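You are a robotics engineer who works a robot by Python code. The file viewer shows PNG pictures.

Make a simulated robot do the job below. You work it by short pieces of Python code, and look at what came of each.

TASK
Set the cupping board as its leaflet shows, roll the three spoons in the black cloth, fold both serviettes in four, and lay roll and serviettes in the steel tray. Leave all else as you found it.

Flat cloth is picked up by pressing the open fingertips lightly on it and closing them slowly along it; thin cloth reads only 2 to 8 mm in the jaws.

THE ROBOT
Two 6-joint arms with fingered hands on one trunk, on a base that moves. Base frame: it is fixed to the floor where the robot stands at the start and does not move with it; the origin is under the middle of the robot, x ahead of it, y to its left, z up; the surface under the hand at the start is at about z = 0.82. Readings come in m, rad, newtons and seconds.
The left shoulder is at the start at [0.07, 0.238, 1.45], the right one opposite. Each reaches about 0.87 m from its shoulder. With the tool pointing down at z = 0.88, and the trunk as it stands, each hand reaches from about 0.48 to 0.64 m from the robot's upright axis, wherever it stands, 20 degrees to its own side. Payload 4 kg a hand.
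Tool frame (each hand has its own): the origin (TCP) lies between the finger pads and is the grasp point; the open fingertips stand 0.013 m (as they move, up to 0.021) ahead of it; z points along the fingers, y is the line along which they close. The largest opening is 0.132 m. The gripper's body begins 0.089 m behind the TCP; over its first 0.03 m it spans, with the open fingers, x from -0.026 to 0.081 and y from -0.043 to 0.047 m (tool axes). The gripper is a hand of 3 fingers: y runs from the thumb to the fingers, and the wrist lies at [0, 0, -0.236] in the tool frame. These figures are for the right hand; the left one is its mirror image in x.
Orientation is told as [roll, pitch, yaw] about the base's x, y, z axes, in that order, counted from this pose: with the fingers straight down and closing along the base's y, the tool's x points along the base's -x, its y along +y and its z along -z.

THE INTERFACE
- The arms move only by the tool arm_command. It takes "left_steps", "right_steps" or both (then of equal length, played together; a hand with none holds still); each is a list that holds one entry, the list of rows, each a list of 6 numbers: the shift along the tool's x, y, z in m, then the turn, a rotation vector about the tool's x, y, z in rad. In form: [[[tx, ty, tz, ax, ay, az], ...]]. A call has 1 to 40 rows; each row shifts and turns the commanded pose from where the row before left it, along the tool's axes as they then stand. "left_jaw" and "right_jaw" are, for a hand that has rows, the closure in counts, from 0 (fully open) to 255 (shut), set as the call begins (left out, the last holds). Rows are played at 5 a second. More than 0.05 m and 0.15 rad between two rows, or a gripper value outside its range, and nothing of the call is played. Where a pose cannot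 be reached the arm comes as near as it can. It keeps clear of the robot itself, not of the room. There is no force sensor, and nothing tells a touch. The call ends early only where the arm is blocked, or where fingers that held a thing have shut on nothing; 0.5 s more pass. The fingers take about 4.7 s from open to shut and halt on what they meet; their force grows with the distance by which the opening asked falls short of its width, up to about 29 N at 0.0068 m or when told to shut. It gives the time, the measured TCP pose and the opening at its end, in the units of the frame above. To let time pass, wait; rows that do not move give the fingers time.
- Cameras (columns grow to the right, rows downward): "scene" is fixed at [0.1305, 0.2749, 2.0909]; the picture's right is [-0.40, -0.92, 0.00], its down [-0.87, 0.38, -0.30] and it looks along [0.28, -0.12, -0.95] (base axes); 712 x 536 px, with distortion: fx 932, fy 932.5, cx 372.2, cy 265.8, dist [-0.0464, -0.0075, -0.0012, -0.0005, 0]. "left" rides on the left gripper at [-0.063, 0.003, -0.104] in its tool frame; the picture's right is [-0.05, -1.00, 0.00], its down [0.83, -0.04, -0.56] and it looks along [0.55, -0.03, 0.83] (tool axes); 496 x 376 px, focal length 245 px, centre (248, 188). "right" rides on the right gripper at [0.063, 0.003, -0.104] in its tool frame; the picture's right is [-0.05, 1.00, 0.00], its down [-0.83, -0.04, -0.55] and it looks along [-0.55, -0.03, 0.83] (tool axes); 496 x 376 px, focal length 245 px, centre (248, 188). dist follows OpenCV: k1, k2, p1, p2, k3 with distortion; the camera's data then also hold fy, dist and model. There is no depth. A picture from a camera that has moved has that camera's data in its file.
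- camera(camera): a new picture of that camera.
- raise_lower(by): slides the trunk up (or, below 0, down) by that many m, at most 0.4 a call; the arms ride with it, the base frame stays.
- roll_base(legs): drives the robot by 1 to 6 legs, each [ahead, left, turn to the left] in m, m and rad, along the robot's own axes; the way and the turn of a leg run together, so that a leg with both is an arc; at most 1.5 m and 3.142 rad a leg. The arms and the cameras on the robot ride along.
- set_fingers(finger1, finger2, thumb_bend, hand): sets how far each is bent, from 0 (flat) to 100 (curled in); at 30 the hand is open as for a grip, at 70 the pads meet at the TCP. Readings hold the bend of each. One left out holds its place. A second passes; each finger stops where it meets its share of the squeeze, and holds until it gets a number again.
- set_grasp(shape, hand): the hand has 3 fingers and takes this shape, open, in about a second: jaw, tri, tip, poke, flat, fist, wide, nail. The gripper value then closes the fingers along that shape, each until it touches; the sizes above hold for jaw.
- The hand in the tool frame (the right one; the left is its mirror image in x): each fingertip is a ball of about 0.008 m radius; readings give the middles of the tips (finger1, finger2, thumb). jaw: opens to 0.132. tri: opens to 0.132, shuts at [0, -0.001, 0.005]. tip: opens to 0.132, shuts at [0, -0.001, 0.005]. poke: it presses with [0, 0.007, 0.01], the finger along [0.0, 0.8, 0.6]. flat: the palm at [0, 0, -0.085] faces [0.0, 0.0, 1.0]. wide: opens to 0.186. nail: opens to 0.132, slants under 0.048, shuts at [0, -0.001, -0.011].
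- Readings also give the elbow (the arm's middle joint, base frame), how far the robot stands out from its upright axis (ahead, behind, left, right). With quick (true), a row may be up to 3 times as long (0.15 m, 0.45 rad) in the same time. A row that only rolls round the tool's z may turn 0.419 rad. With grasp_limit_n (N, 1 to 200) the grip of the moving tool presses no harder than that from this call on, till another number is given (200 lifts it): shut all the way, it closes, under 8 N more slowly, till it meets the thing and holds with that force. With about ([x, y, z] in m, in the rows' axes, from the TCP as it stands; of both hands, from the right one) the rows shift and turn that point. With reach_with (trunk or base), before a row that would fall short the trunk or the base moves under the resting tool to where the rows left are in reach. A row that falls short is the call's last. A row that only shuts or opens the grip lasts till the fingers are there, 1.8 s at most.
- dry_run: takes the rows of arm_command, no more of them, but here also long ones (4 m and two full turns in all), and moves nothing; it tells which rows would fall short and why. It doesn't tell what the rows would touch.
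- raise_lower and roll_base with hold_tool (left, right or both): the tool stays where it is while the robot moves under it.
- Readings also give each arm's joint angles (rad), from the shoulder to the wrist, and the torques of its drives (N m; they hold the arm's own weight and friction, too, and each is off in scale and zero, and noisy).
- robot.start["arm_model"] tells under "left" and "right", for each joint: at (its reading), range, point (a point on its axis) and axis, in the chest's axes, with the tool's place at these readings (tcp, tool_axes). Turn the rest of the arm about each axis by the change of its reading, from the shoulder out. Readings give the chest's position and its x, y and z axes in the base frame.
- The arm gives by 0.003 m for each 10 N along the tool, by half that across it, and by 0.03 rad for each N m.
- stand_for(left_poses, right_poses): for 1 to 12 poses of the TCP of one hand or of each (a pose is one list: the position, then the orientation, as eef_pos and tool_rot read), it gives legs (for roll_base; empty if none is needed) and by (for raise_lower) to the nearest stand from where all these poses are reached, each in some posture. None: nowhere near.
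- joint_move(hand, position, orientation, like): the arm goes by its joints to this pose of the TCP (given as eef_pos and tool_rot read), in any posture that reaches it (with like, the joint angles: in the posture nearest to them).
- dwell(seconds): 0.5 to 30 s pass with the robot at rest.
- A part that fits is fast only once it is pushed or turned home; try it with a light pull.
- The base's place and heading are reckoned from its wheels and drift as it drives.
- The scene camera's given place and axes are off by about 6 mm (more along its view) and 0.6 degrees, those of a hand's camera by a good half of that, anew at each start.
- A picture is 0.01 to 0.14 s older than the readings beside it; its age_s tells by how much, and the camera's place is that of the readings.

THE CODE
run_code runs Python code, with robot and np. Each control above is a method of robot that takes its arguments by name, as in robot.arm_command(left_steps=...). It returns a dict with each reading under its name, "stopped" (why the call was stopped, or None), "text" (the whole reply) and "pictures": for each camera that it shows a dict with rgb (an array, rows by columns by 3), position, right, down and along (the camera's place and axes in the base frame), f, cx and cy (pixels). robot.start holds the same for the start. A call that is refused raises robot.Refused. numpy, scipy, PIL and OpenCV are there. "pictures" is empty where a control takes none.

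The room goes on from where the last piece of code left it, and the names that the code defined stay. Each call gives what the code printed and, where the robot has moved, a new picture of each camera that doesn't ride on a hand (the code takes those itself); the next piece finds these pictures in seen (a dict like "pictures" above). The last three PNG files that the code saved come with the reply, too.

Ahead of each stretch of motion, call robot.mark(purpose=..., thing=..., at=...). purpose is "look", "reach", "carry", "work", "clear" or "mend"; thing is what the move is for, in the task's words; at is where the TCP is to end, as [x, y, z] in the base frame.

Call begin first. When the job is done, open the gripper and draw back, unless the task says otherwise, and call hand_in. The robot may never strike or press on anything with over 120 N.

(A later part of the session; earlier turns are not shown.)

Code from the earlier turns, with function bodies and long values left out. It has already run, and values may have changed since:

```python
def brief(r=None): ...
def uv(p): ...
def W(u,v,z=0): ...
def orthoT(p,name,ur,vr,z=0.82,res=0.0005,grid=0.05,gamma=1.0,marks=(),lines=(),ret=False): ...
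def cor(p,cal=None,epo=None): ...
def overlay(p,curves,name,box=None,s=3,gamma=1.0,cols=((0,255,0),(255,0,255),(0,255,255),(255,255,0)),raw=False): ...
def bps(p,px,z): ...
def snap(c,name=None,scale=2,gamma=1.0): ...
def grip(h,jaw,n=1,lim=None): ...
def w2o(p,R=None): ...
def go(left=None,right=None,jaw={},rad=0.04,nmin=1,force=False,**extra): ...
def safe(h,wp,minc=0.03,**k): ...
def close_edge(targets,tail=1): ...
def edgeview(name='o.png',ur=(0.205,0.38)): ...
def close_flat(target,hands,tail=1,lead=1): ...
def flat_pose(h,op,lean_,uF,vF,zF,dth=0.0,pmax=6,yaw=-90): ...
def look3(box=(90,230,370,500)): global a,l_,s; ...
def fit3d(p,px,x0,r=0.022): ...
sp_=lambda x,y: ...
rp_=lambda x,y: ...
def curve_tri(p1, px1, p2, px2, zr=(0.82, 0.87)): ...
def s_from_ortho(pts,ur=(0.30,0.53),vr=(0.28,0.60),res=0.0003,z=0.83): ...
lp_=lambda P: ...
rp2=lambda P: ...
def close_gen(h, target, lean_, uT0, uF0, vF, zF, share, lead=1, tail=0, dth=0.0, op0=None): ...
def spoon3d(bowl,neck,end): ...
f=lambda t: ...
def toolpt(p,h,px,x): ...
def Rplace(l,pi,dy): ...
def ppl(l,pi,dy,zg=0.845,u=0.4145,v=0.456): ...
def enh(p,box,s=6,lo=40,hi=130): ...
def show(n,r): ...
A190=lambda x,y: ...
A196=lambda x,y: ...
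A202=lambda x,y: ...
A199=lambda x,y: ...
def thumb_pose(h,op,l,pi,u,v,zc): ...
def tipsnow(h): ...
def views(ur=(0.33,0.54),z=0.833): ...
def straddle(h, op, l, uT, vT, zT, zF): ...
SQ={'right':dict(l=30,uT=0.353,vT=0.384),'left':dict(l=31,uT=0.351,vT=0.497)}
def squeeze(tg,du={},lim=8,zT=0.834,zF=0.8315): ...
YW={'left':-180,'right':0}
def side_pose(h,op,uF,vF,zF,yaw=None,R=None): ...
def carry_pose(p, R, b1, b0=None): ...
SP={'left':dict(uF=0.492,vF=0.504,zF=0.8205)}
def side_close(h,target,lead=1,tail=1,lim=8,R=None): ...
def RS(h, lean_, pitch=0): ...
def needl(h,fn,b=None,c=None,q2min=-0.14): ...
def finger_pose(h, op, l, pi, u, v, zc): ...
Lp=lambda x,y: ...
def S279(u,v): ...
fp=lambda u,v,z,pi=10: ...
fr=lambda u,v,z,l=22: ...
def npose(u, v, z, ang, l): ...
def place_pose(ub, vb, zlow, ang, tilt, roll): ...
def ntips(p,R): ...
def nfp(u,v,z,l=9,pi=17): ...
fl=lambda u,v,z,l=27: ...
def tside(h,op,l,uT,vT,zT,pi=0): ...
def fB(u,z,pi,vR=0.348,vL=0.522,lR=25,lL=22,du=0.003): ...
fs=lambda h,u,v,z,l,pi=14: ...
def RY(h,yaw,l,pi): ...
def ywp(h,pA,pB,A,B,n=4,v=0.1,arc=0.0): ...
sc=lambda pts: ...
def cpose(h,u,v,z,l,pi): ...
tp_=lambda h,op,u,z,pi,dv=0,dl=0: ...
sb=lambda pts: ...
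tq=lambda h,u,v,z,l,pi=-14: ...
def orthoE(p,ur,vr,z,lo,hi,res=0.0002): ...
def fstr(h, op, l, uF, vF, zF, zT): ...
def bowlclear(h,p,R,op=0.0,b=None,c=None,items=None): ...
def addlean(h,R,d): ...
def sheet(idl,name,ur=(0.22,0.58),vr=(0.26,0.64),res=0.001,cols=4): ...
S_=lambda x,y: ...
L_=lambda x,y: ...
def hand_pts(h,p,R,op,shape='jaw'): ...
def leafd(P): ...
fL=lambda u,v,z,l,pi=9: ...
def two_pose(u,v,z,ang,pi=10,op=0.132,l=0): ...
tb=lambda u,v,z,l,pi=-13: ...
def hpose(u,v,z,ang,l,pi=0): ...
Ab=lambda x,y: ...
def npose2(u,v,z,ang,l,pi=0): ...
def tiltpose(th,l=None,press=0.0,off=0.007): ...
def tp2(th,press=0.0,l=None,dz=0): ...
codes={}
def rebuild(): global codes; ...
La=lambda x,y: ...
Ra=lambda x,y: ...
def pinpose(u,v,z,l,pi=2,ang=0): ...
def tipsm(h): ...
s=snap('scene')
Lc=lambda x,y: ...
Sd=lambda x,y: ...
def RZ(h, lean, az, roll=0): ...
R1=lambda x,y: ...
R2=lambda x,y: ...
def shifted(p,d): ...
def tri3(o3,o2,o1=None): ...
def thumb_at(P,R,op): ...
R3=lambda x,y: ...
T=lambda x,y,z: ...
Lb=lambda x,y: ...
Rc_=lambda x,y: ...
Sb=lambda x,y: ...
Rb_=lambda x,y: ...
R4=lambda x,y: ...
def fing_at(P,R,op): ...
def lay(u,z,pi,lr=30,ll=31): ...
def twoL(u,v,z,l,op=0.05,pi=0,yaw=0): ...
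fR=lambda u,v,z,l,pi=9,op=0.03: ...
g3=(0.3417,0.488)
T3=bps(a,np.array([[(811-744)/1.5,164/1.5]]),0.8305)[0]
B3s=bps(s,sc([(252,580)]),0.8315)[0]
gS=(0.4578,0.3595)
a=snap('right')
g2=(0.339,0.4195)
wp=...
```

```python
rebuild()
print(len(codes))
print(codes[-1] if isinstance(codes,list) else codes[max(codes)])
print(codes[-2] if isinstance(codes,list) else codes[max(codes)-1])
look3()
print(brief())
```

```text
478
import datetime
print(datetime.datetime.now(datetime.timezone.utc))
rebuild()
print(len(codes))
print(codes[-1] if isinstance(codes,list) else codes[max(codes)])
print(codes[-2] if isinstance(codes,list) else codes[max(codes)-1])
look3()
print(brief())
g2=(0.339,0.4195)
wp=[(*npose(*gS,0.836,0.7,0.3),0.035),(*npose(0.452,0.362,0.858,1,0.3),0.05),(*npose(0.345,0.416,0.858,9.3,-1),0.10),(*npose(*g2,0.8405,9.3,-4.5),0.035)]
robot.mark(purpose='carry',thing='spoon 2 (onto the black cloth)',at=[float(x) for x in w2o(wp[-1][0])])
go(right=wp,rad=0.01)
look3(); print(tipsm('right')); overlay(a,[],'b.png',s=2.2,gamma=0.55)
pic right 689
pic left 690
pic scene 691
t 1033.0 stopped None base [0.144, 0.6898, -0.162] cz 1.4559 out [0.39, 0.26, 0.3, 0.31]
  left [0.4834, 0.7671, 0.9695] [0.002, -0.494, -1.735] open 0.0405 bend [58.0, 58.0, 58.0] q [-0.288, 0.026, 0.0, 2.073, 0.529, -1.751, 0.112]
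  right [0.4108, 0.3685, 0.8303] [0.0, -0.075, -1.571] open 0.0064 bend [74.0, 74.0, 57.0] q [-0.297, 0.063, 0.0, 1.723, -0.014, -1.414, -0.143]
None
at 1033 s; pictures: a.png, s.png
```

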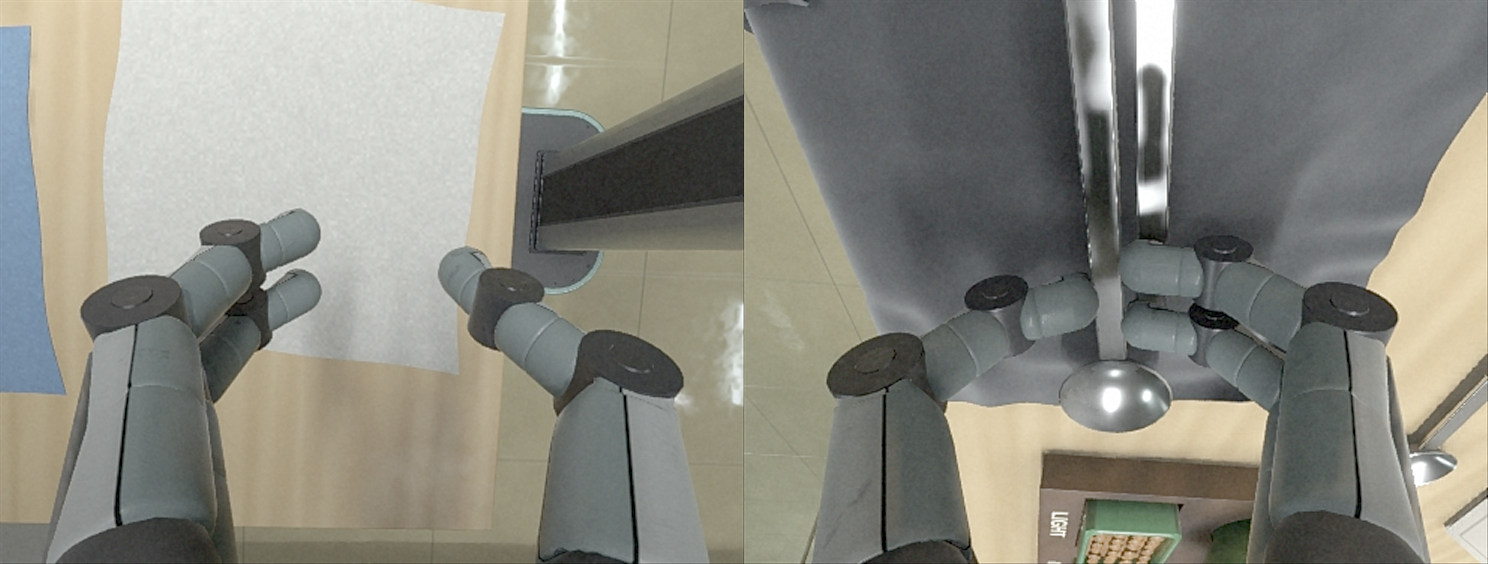

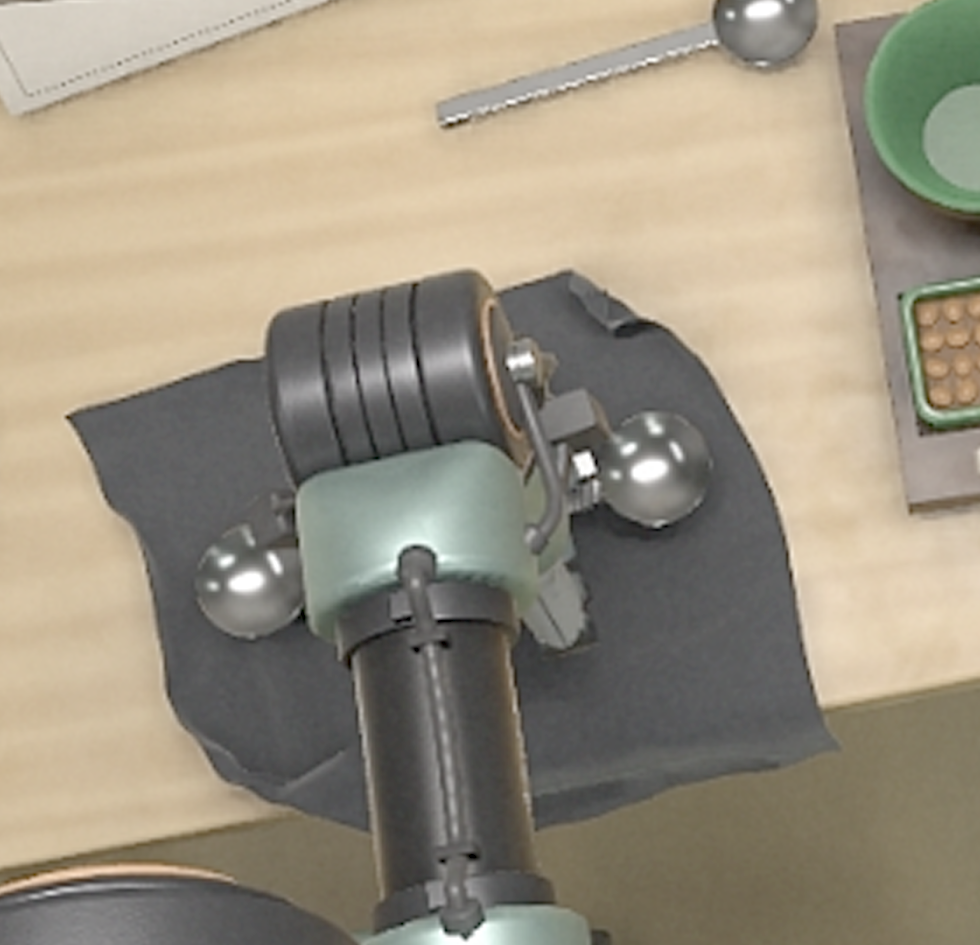

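```python
import inspect
import re
def src(name):
    out=None
    for i,c in enumerate(codes if isinstance(codes,list) else [codes[k] for k in sorted(codes)]):
        m=re.search(r'^def '+name+r'\(.*?(?=^\S|\Z)',c+'\n',re.S|re.M) 
        ms=list(re.finditer(r'^def '+name+r'\(',c,re.M))
        if ms:
            st=ms[-1].start(); lines=c[st:].split('\n'); L=[lines[0]]
            for l in lines[1:]:
                if l.startswith((' ','\t')) or l=='' : L.append(l)
                else: break
            out=(i,'\n'.join(L))
    print('#',out[0]); print(out[1])
for n in ['go','run','safe','grip','npose','hpose','RH','cnt','look3','tipsm','hand_pts','leafd']:
    try: src(n)
    except Exception as e: print(n,e)
```

```text
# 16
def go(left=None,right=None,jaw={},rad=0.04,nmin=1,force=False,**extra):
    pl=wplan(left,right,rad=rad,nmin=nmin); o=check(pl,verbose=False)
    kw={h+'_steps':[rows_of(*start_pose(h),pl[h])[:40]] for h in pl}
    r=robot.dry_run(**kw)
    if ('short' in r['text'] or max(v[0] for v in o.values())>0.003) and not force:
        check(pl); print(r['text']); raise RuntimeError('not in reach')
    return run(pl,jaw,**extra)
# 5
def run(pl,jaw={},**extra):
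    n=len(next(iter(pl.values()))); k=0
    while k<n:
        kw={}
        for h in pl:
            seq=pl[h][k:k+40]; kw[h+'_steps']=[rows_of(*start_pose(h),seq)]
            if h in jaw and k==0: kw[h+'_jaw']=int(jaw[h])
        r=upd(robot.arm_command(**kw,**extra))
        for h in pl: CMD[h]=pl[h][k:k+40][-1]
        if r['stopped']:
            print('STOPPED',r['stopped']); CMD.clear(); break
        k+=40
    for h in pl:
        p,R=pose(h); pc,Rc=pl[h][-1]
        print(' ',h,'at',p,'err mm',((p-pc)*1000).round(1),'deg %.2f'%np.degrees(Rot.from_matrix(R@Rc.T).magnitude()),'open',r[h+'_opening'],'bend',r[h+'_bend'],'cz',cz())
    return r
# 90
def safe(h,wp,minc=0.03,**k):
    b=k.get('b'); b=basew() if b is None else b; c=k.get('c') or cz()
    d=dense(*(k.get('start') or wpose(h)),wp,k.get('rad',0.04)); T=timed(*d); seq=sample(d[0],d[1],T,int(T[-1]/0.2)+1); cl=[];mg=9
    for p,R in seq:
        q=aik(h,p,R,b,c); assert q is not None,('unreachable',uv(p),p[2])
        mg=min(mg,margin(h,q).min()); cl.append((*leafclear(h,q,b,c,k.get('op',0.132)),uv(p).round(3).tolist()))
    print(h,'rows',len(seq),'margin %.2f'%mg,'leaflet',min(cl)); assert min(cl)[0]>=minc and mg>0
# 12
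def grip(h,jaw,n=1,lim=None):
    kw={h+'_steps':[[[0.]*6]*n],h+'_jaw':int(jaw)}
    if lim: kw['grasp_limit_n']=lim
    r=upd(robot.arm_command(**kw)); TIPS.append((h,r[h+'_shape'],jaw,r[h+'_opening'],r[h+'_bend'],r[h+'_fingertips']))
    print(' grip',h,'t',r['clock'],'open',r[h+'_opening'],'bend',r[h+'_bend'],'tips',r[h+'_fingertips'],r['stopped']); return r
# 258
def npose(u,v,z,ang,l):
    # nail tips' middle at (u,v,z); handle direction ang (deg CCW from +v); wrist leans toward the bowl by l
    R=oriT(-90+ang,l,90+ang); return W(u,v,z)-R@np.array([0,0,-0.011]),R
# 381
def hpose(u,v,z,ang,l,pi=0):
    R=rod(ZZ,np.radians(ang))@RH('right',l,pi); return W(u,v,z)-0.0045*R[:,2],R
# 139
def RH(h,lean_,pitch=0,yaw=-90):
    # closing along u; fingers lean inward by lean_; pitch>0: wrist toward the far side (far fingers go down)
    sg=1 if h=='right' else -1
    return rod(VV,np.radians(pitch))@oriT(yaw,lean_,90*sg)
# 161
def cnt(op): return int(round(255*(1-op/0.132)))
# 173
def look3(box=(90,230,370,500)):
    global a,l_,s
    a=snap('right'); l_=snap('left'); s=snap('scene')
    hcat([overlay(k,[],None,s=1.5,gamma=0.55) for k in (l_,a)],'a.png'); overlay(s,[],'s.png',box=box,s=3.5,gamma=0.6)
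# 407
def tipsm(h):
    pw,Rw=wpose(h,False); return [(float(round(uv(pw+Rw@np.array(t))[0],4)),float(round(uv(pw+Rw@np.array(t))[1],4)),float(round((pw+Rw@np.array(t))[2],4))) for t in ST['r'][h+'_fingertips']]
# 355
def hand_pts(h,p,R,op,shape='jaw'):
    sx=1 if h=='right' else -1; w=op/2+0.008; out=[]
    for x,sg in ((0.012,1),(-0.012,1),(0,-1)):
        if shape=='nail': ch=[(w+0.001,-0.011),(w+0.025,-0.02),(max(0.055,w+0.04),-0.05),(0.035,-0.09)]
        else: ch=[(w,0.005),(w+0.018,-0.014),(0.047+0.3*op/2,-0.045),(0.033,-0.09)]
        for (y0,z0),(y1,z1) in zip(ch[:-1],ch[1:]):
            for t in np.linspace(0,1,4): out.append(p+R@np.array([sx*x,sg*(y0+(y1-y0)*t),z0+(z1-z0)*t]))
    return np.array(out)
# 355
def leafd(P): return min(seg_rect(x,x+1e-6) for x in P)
at 1033 s; pictures: none, as the robot has not moved
```

```python
g1=(0.521,0.346)
for w,o in (((*npose(*g1,0.862,8,0.5),),0.024),((*npose(*g1,0.827,8,0.3),),0.024)):
    print(round(leafd(hand_pts('right',*w[:2],o,'nail'))-0.011,3), bowlclear('right',*w[:2],o))
wp=[(*npose(0.340,0.4195,0.856,9.3,-2),0.06),(*npose(*g1,0.864,8,0.5),0.14)]
safe('right',wp,minc=0.015,op=0.03,rad=0.01)
```

```text
0.034 (0.057, 'f2')
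0.018 (0.051, 'hand')
right rows 9 margin 0.26 leaflet (0.021, 'f1', [0.521, 0.346])
at 1033 s; pictures: none, as the robot has not moved
```

```python
go(right=[(*npose(0.3403,0.4197,0.8388,9.3,-4.5),0.025)])
grip('right',211,1,lim=8)
a_r=snap('right')
robot.mark(purpose='reach',thing='spoon 1',at=[float(x) for x in w2o(npose(*g1,0.827,8,0.3)[0])])
wp=[(*npose(0.340,0.4195,0.858,9.3,-2),0.06),(*npose(0.519,0.346,0.864,8,0.5),0.14)]
go(right=wp,rad=0.01)
look3(); orthoT(cor(a),'b.png',(0.44,0.60),(0.26,0.46),z=0.829,res=0.0002,grid=0.01,gamma=0.5)
```

```text
right at [0.4125 0.3679 0.8283] err mm [0.  1.1 0.5] deg 0.23 open 0.0062 bend [74.0, 74.0, 57.0] cz 1.4559
 grip right t 1034.7 open 0.0213 bend [69.0, 69.0, 52.0] tips [[0.0121, 0.0193, -0.0111], [-0.0116, 0.0196, -0.0116], [0.0001, -0.0215, -0.0119]] None
pic right 692
  right at [0.5768 0.2675 0.8535] err mm [0.1 1.7 0.5] deg 0.29 open 0.0218 bend [69.0, 69.0, 52.0] cz 1.4559
pic right 693
pic left 694
pic scene 695
at 1037 s; pictures: scene, a.png, s.png, b.png
```

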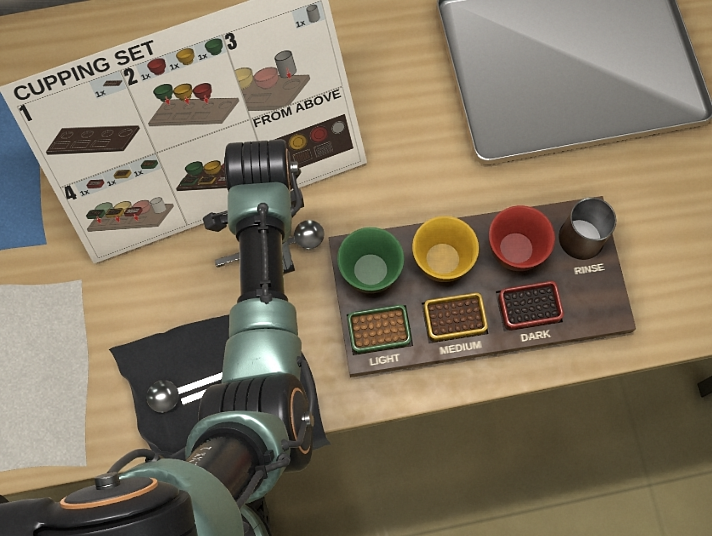

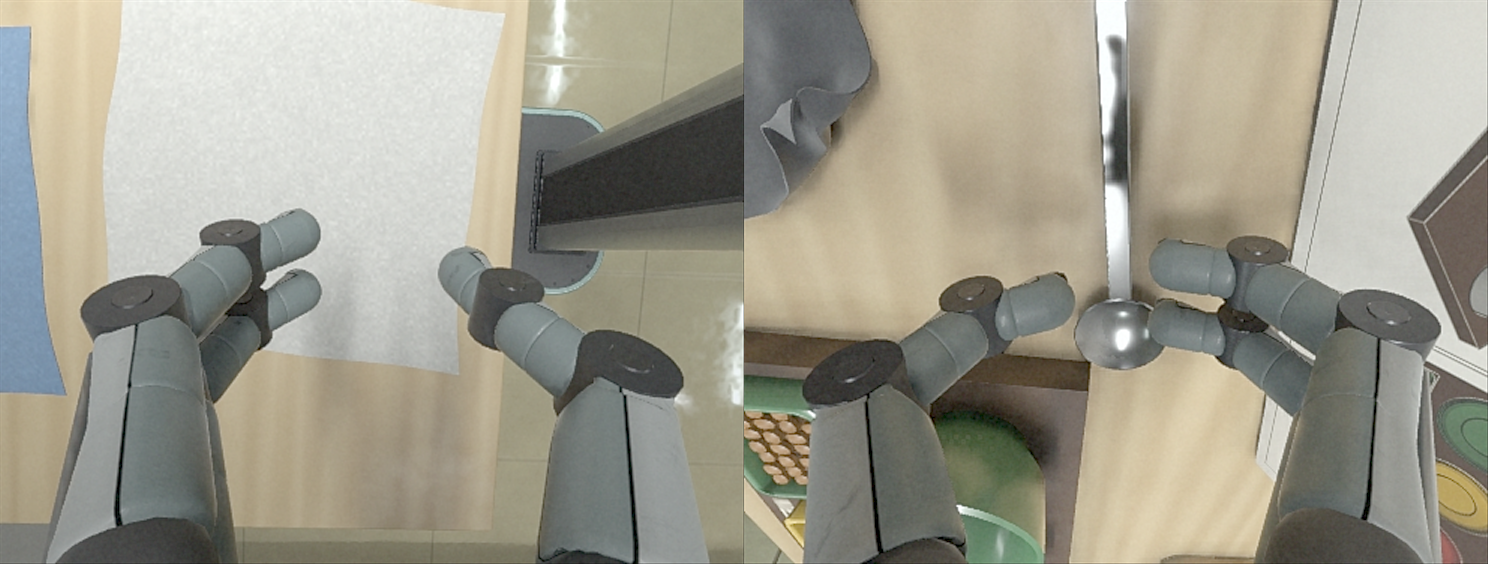

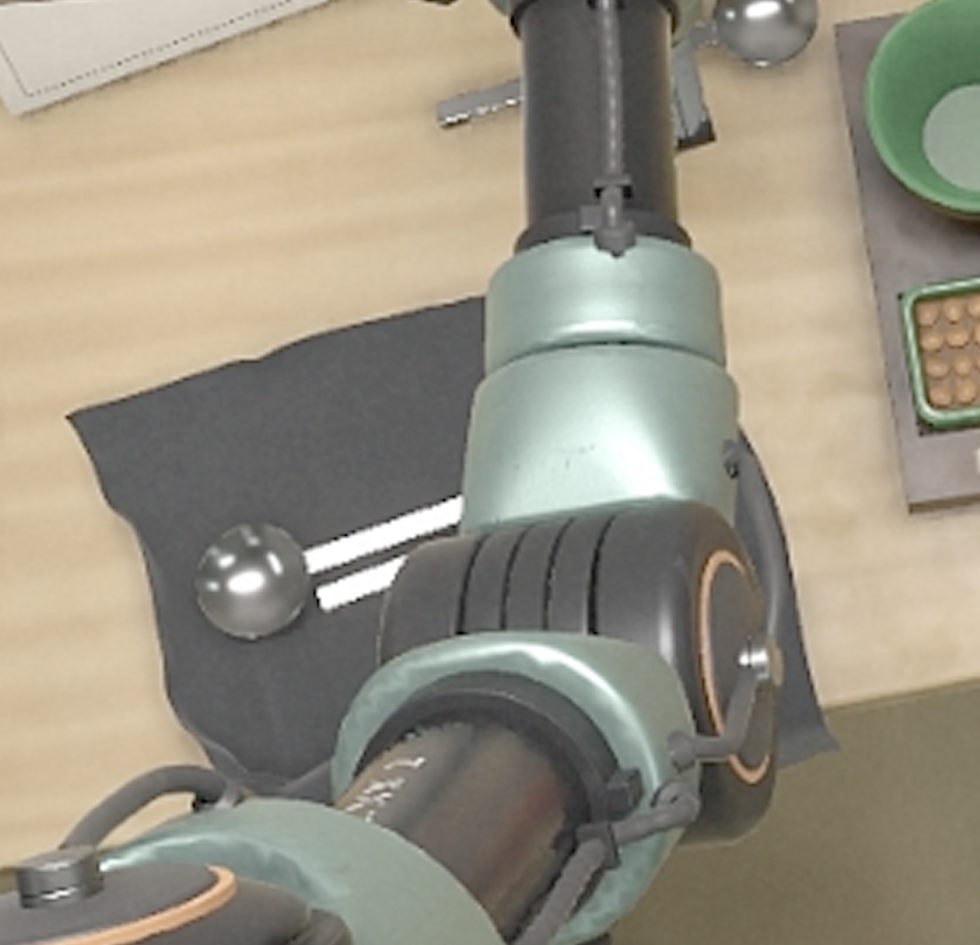

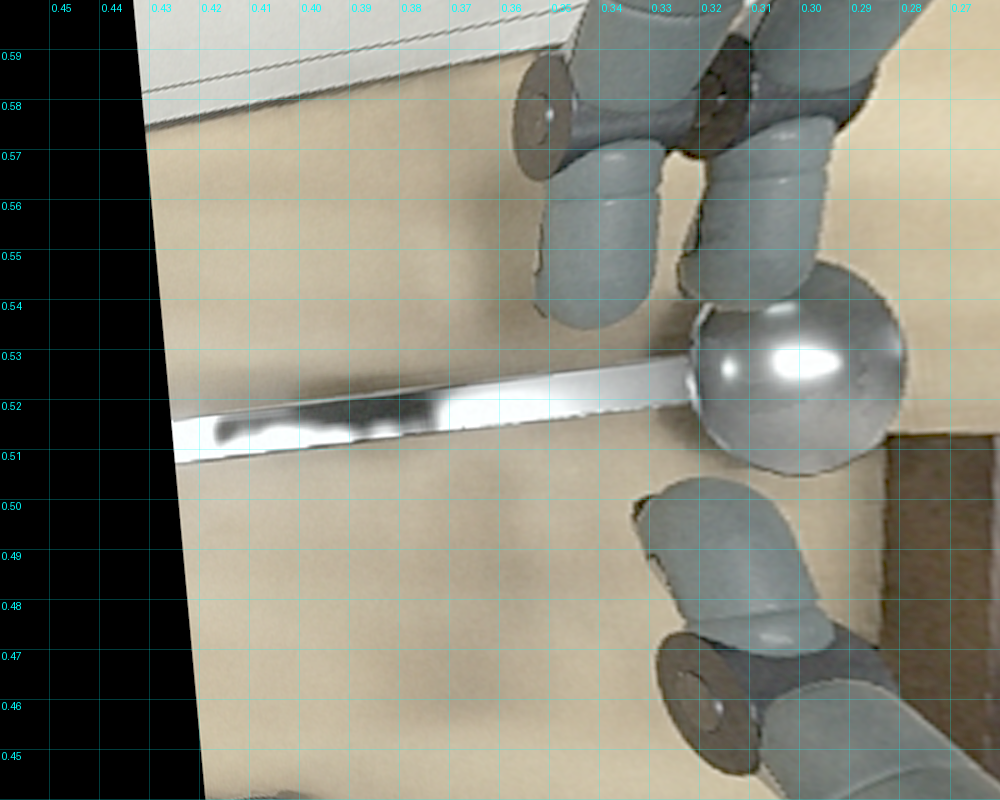

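```python
print('s2 tip',uv(bps(s,sc([(322,600)]),0.8305)[0]),'s3 bowl',uv(bps(s,sc([(252,580)]),0.8315)[0]))
gS=(0.5202,0.348)
go(right=[(*npose(*gS,0.84,6.8,0.5),0.07),(*npose(*gS,0.8270,6.8,0.3),0.025)],rad=0.005)
grip('right',255,1,lim=6)
a=snap('right'); overlay(a,[],'a.png',s=2,gamma=0.6); overlay(a_r,[],'b.png',s=2,gamma=0.6)
```

```text
s2 tip [0.3222 0.5057] s3 bowl [0.3349 0.5313]
  right at [0.579  0.2695 0.8169] err mm [0.8 2.  0.9] deg 0.23 open 0.022 bend [69.0, 69.0, 52.0] cz 1.456
 grip right t 1039.9 open 0.0075 bend [74.0, 74.0, 90.0] tips [[0.0121, 0.0096, -0.011], [-0.0123, 0.0104, -0.0111], [0.0003, -0.0134, -0.0131]] None
pic right 696
at 1040 s; pictures: scene, a.png, b.png
```

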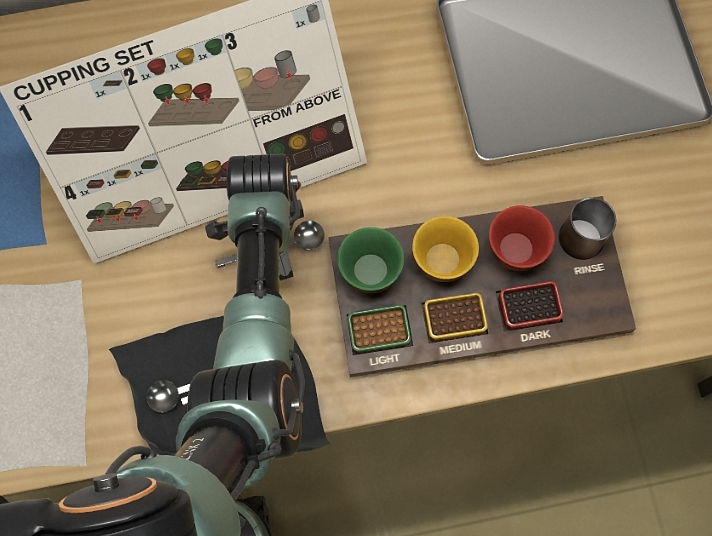

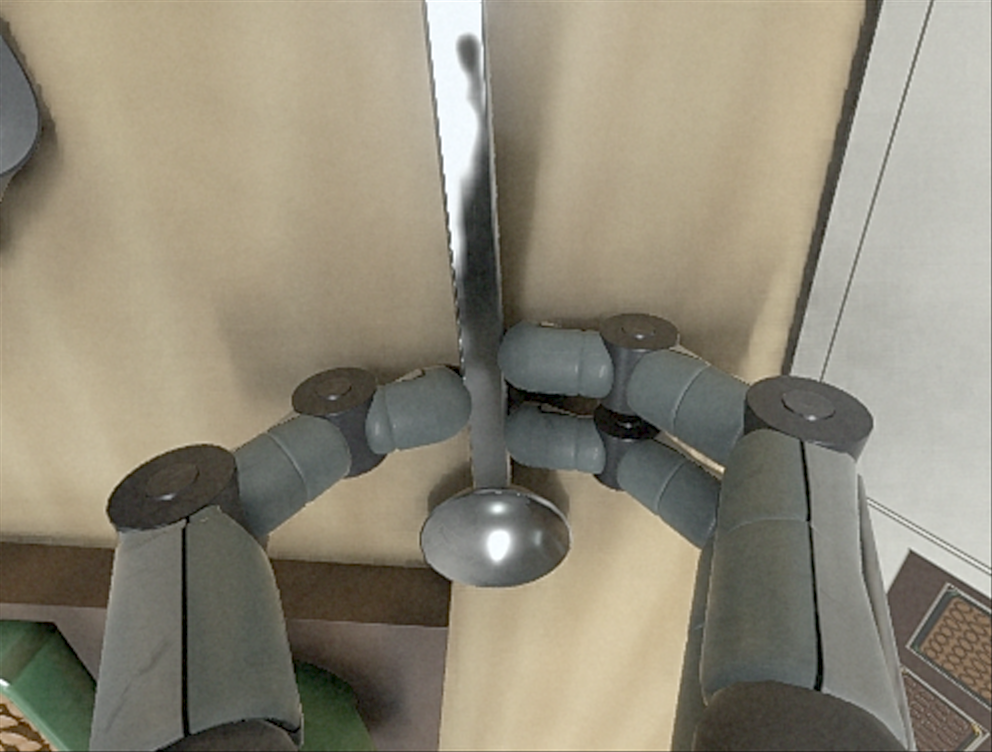

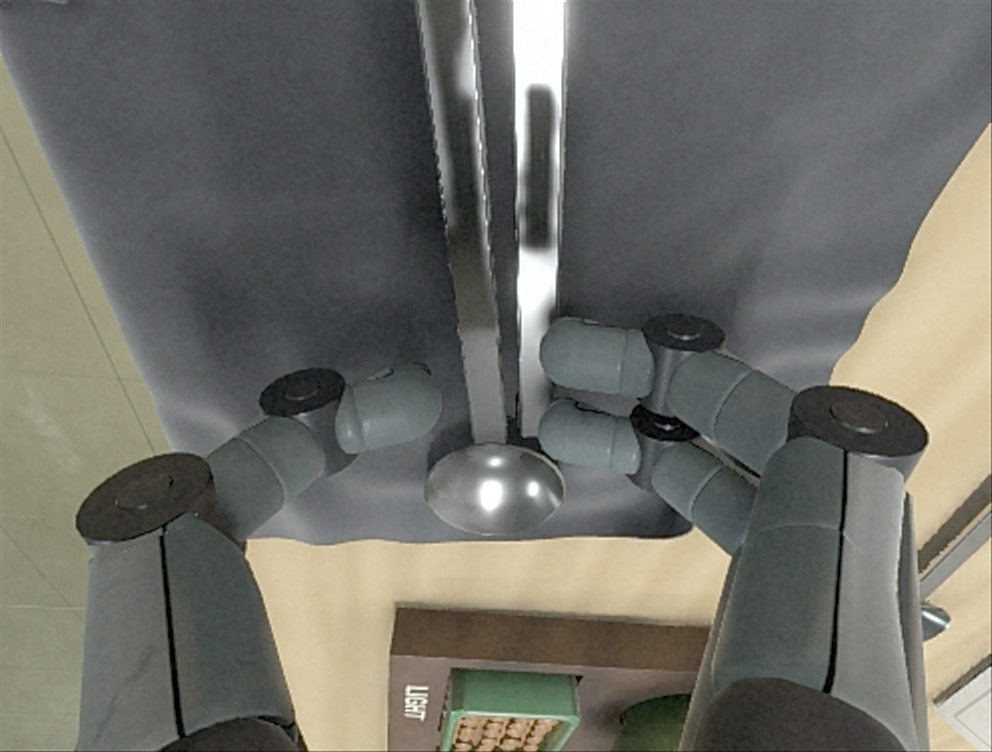

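```python
g1b=(0.3417,0.460)
wp=[(*npose(*gS,0.836,6.8,0.3),0.035),(*npose(0.512,0.352,0.860,6.8,0.3),0.05),(*npose(0.346,0.457,0.864,5.5,0.3),0.10),(*npose(*g1b,0.847,5.5,0.3),0.035)]
robot.mark(purpose='carry',thing='spoon 1 (onto the black cloth)',at=[float(x) for x in w2o(npose(*g1b,0.84,5.5,0.3)[0])])
go(right=wp,rad=0.01)
look3(); print(tipsm('right')); overlay(a,[],'b.png',s=2.2,gamma=0.55)
```

```text
right at [0.4208 0.409  0.8364] err mm [0.4 1.8 0.4] deg 0.32 open 0.0066 bend [74.0, 74.0, 89.0] cz 1.4559
pic right 697
pic left 698
pic scene 699
[(0.3502, 0.4748, 0.8474), (0.3533, 0.4505, 0.8474), (0.3287, 0.4611, 0.848)]
at 1044 s; pictures: scene, a.png, s.png, b.png
```

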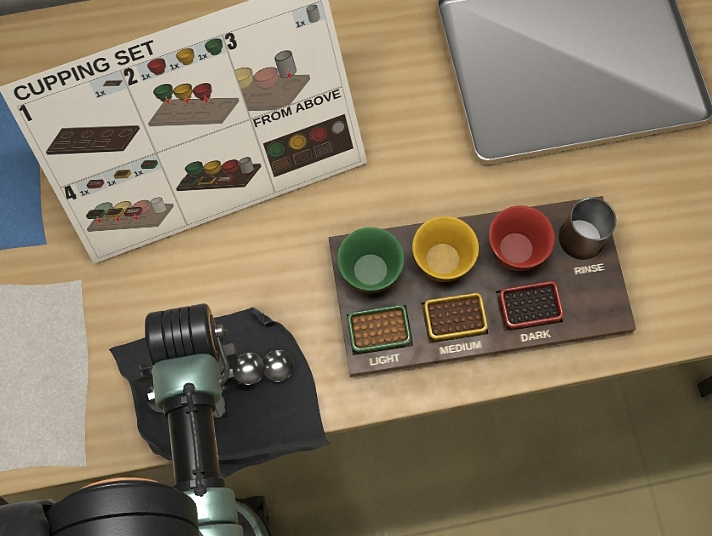

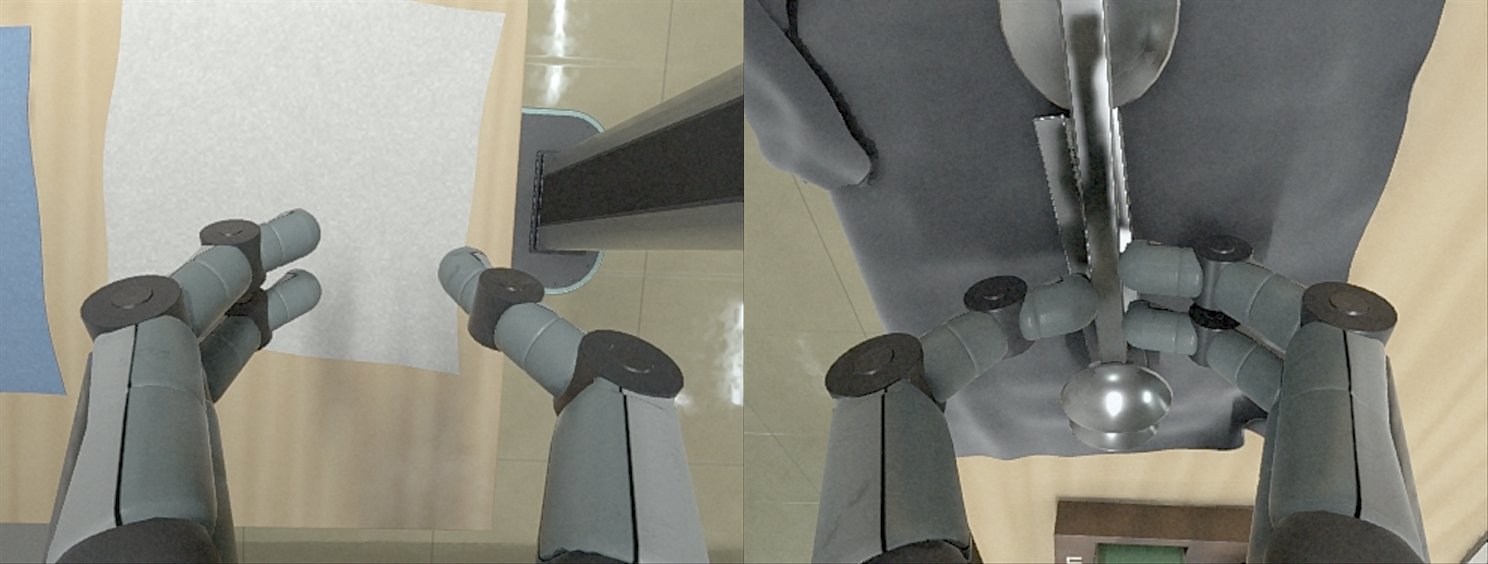

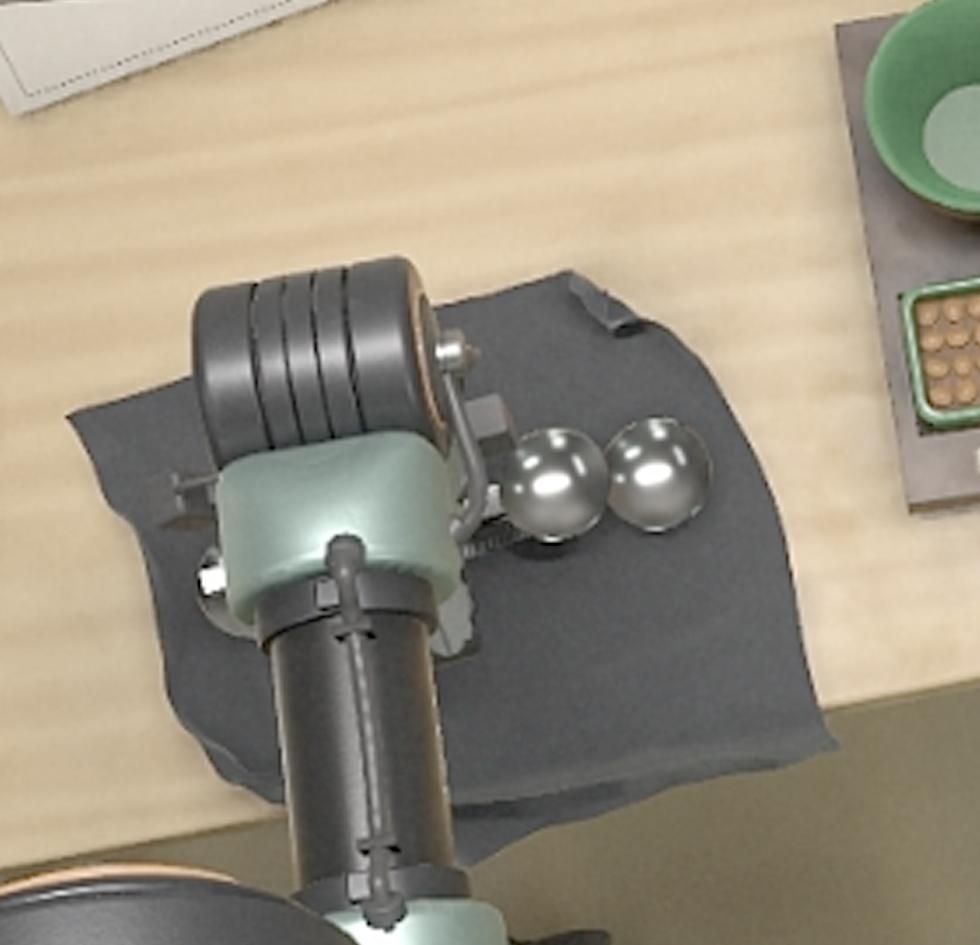

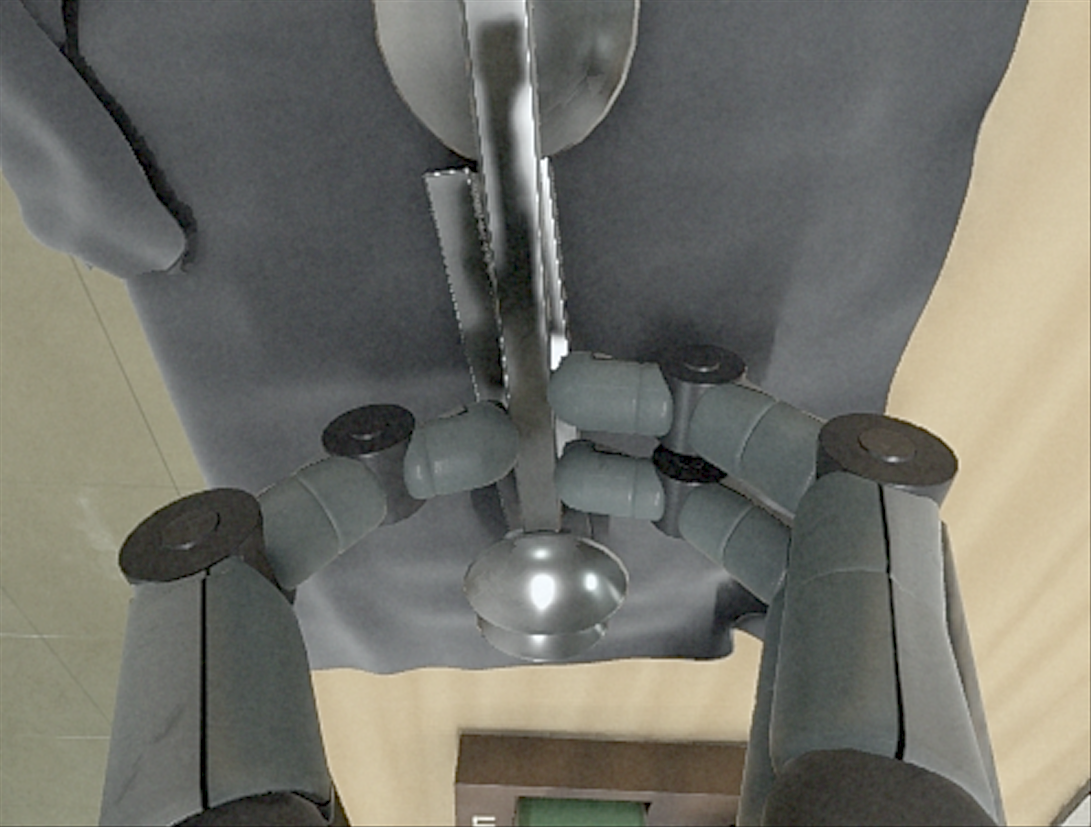

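```python
go(right=[(*npose(0.3420,0.4595,0.8392,5.5,0.3),0.025)])
grip('right',211,1,lim=8)
a_r=snap('right')
robot.mark(purpose='clear',thing='spoon 1',at=[float(x) for x in w2o(W(0.37,0.40,0.90))])
go(right=[(*npose(0.342,0.4595,0.862,5.5,0.3),0.06),(*npose(0.37,0.40,0.91,0,8),0.12)],rad=0.01)
look3(); overlay(a,[],'b.png',s=2.2,gamma=0.55)
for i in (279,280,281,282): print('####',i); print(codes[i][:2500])
```

```text
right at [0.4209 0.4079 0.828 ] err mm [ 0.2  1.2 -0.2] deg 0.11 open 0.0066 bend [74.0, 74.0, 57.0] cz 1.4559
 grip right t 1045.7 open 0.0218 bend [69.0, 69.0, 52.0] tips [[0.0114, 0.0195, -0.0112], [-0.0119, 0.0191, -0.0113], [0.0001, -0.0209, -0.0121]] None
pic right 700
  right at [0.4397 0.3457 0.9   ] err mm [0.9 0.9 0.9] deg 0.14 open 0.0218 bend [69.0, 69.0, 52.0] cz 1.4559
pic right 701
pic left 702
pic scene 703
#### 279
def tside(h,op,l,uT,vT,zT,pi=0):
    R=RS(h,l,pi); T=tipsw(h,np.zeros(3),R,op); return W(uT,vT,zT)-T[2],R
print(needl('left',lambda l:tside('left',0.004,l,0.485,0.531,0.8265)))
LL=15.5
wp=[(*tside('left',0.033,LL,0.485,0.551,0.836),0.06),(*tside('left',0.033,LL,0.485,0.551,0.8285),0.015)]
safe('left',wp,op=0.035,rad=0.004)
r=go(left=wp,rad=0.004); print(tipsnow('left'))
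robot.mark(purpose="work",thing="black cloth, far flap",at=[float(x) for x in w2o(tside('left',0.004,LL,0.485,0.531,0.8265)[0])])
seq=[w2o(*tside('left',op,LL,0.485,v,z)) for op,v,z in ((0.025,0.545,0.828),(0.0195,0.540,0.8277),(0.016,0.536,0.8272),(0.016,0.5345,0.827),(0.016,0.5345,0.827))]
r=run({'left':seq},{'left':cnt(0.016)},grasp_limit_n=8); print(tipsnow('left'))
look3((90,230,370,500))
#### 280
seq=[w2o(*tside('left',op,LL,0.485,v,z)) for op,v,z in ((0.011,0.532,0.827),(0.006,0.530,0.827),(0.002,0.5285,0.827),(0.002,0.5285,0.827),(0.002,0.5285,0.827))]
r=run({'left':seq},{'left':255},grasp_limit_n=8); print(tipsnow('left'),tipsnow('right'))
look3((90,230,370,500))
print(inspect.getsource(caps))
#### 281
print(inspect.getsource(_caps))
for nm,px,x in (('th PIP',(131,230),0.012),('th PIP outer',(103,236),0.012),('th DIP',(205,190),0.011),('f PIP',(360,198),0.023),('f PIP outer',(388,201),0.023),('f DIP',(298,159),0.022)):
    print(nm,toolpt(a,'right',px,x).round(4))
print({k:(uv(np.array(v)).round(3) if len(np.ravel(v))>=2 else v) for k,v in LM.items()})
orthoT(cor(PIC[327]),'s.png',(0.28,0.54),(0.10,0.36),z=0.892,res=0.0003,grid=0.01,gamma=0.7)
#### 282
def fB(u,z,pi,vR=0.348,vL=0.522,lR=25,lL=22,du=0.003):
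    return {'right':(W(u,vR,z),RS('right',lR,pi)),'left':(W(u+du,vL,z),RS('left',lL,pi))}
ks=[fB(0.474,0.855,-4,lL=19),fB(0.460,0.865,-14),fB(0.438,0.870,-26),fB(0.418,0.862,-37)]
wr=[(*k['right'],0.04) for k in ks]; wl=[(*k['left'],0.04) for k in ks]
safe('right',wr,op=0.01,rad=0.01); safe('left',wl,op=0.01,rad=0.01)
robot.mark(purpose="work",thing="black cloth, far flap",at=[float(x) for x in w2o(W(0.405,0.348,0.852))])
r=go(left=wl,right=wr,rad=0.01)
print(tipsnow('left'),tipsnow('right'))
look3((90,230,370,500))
at 1047 s; pictures: scene, a.png, s.png, b.png
```

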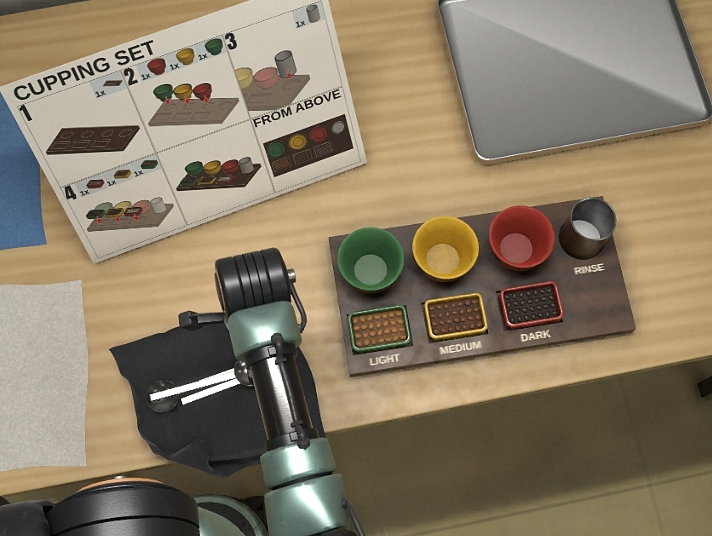

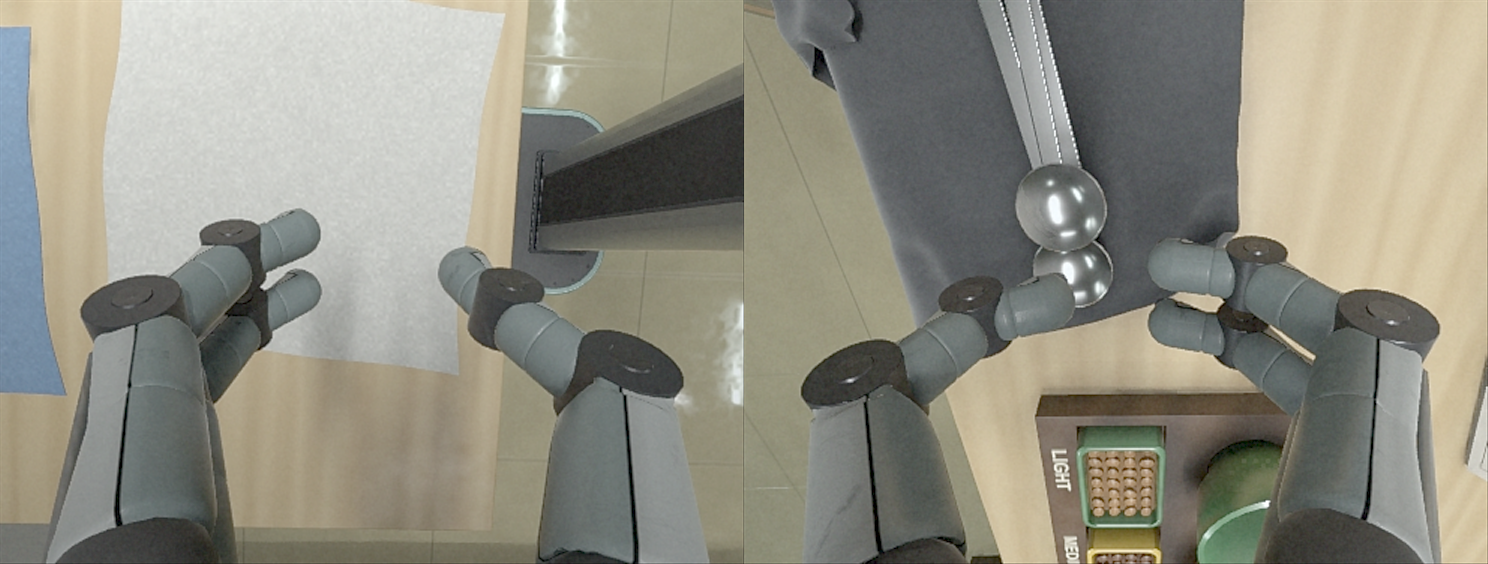

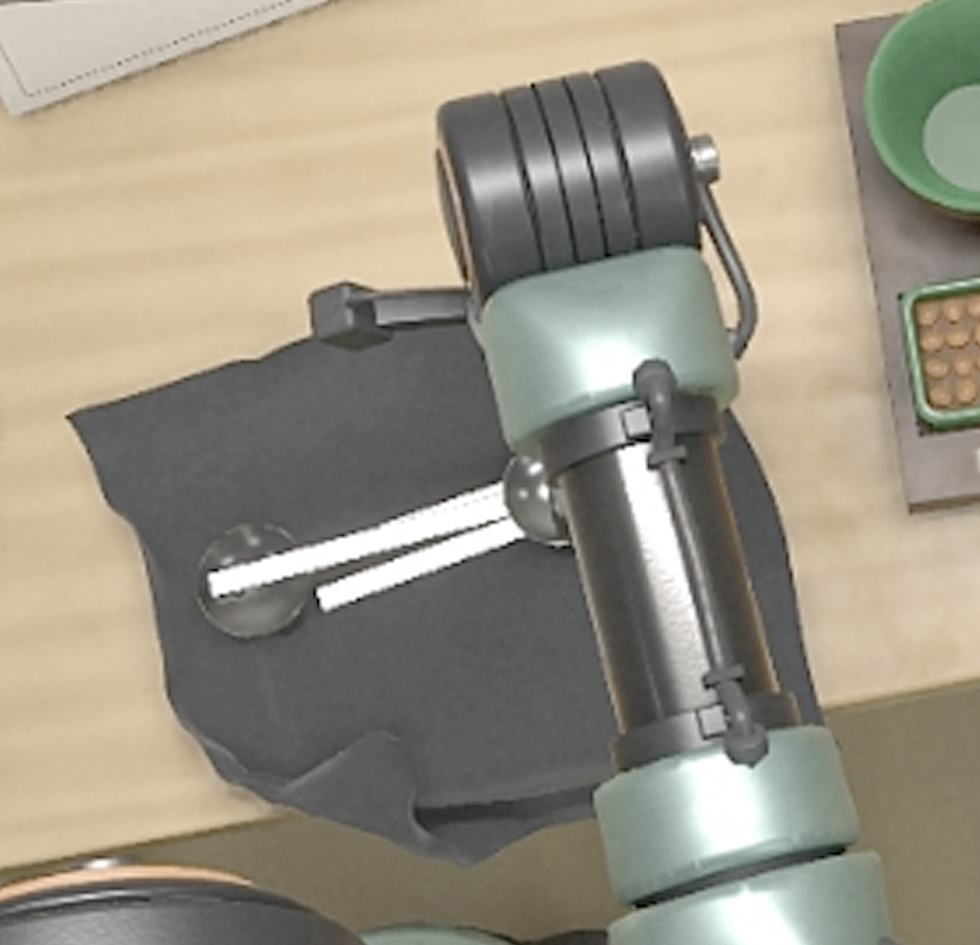

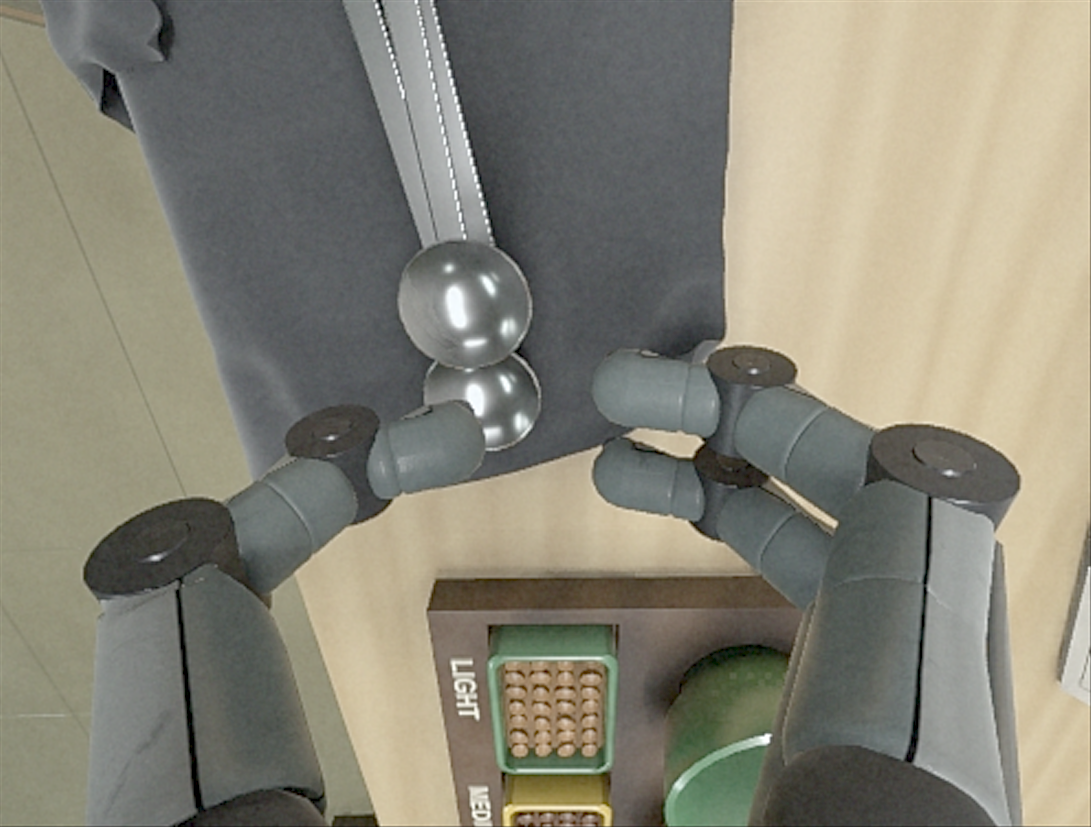

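```python
for n in ['RS','RY','ywp','side_pose','side_close','cpose','fing_at','thumb_at','tipsw','needl','addlean','oriT','fstr','straddle','squeeze']:
    try: src(n)
    except Exception as e: print(n,e)
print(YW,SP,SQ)
```

```text
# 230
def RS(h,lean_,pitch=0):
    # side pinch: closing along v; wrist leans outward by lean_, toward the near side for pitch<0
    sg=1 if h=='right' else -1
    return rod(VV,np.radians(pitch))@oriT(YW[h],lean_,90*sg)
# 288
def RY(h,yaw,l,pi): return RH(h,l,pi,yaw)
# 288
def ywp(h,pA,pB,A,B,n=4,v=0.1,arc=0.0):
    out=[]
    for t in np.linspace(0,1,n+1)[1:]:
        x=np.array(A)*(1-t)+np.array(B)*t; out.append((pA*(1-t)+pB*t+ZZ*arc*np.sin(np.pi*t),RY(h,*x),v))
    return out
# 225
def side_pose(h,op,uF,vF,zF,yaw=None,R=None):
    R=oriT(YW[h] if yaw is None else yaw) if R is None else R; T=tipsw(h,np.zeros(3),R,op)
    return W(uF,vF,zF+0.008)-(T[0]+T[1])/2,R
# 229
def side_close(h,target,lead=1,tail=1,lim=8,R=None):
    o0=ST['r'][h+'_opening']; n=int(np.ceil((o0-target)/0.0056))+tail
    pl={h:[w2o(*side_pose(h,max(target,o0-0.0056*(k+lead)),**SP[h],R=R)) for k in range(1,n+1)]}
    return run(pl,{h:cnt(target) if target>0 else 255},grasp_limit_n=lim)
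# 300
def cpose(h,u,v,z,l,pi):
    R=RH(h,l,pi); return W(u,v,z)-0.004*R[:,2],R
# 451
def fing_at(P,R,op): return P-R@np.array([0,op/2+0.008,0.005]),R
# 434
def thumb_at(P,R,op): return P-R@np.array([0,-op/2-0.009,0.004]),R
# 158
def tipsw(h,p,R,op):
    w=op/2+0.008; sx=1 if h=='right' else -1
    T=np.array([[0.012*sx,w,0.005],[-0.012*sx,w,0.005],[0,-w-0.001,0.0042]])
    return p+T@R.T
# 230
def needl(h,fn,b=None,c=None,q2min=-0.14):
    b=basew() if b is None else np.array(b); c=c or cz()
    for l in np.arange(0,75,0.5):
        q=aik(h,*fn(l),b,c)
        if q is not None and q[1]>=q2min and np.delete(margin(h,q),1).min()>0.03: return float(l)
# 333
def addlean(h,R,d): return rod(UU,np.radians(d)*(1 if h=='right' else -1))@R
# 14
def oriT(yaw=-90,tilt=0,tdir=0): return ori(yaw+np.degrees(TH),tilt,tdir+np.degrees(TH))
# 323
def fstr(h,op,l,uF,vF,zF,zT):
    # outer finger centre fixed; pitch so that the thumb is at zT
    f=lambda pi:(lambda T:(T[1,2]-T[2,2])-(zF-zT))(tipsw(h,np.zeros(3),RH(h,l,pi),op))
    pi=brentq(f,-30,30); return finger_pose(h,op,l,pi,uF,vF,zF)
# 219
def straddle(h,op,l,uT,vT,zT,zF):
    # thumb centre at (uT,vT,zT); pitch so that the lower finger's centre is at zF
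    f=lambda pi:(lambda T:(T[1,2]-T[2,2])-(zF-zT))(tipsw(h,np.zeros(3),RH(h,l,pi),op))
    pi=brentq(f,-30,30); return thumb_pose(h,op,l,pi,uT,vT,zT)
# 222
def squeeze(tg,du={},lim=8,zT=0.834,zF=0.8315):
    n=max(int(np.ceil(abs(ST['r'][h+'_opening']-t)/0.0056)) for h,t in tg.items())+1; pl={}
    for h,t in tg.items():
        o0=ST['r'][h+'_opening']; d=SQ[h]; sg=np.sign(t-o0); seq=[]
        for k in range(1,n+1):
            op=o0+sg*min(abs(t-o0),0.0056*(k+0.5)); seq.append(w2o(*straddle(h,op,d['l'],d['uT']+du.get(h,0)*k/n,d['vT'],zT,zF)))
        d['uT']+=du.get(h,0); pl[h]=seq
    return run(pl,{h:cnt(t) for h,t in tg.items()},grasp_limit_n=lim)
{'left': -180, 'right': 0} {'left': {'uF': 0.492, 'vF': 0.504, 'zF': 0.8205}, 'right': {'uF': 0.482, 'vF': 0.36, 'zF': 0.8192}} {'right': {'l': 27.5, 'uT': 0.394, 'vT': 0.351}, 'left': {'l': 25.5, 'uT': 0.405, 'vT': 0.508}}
at 1047 s; pictures: none, as the robot has not moved
```

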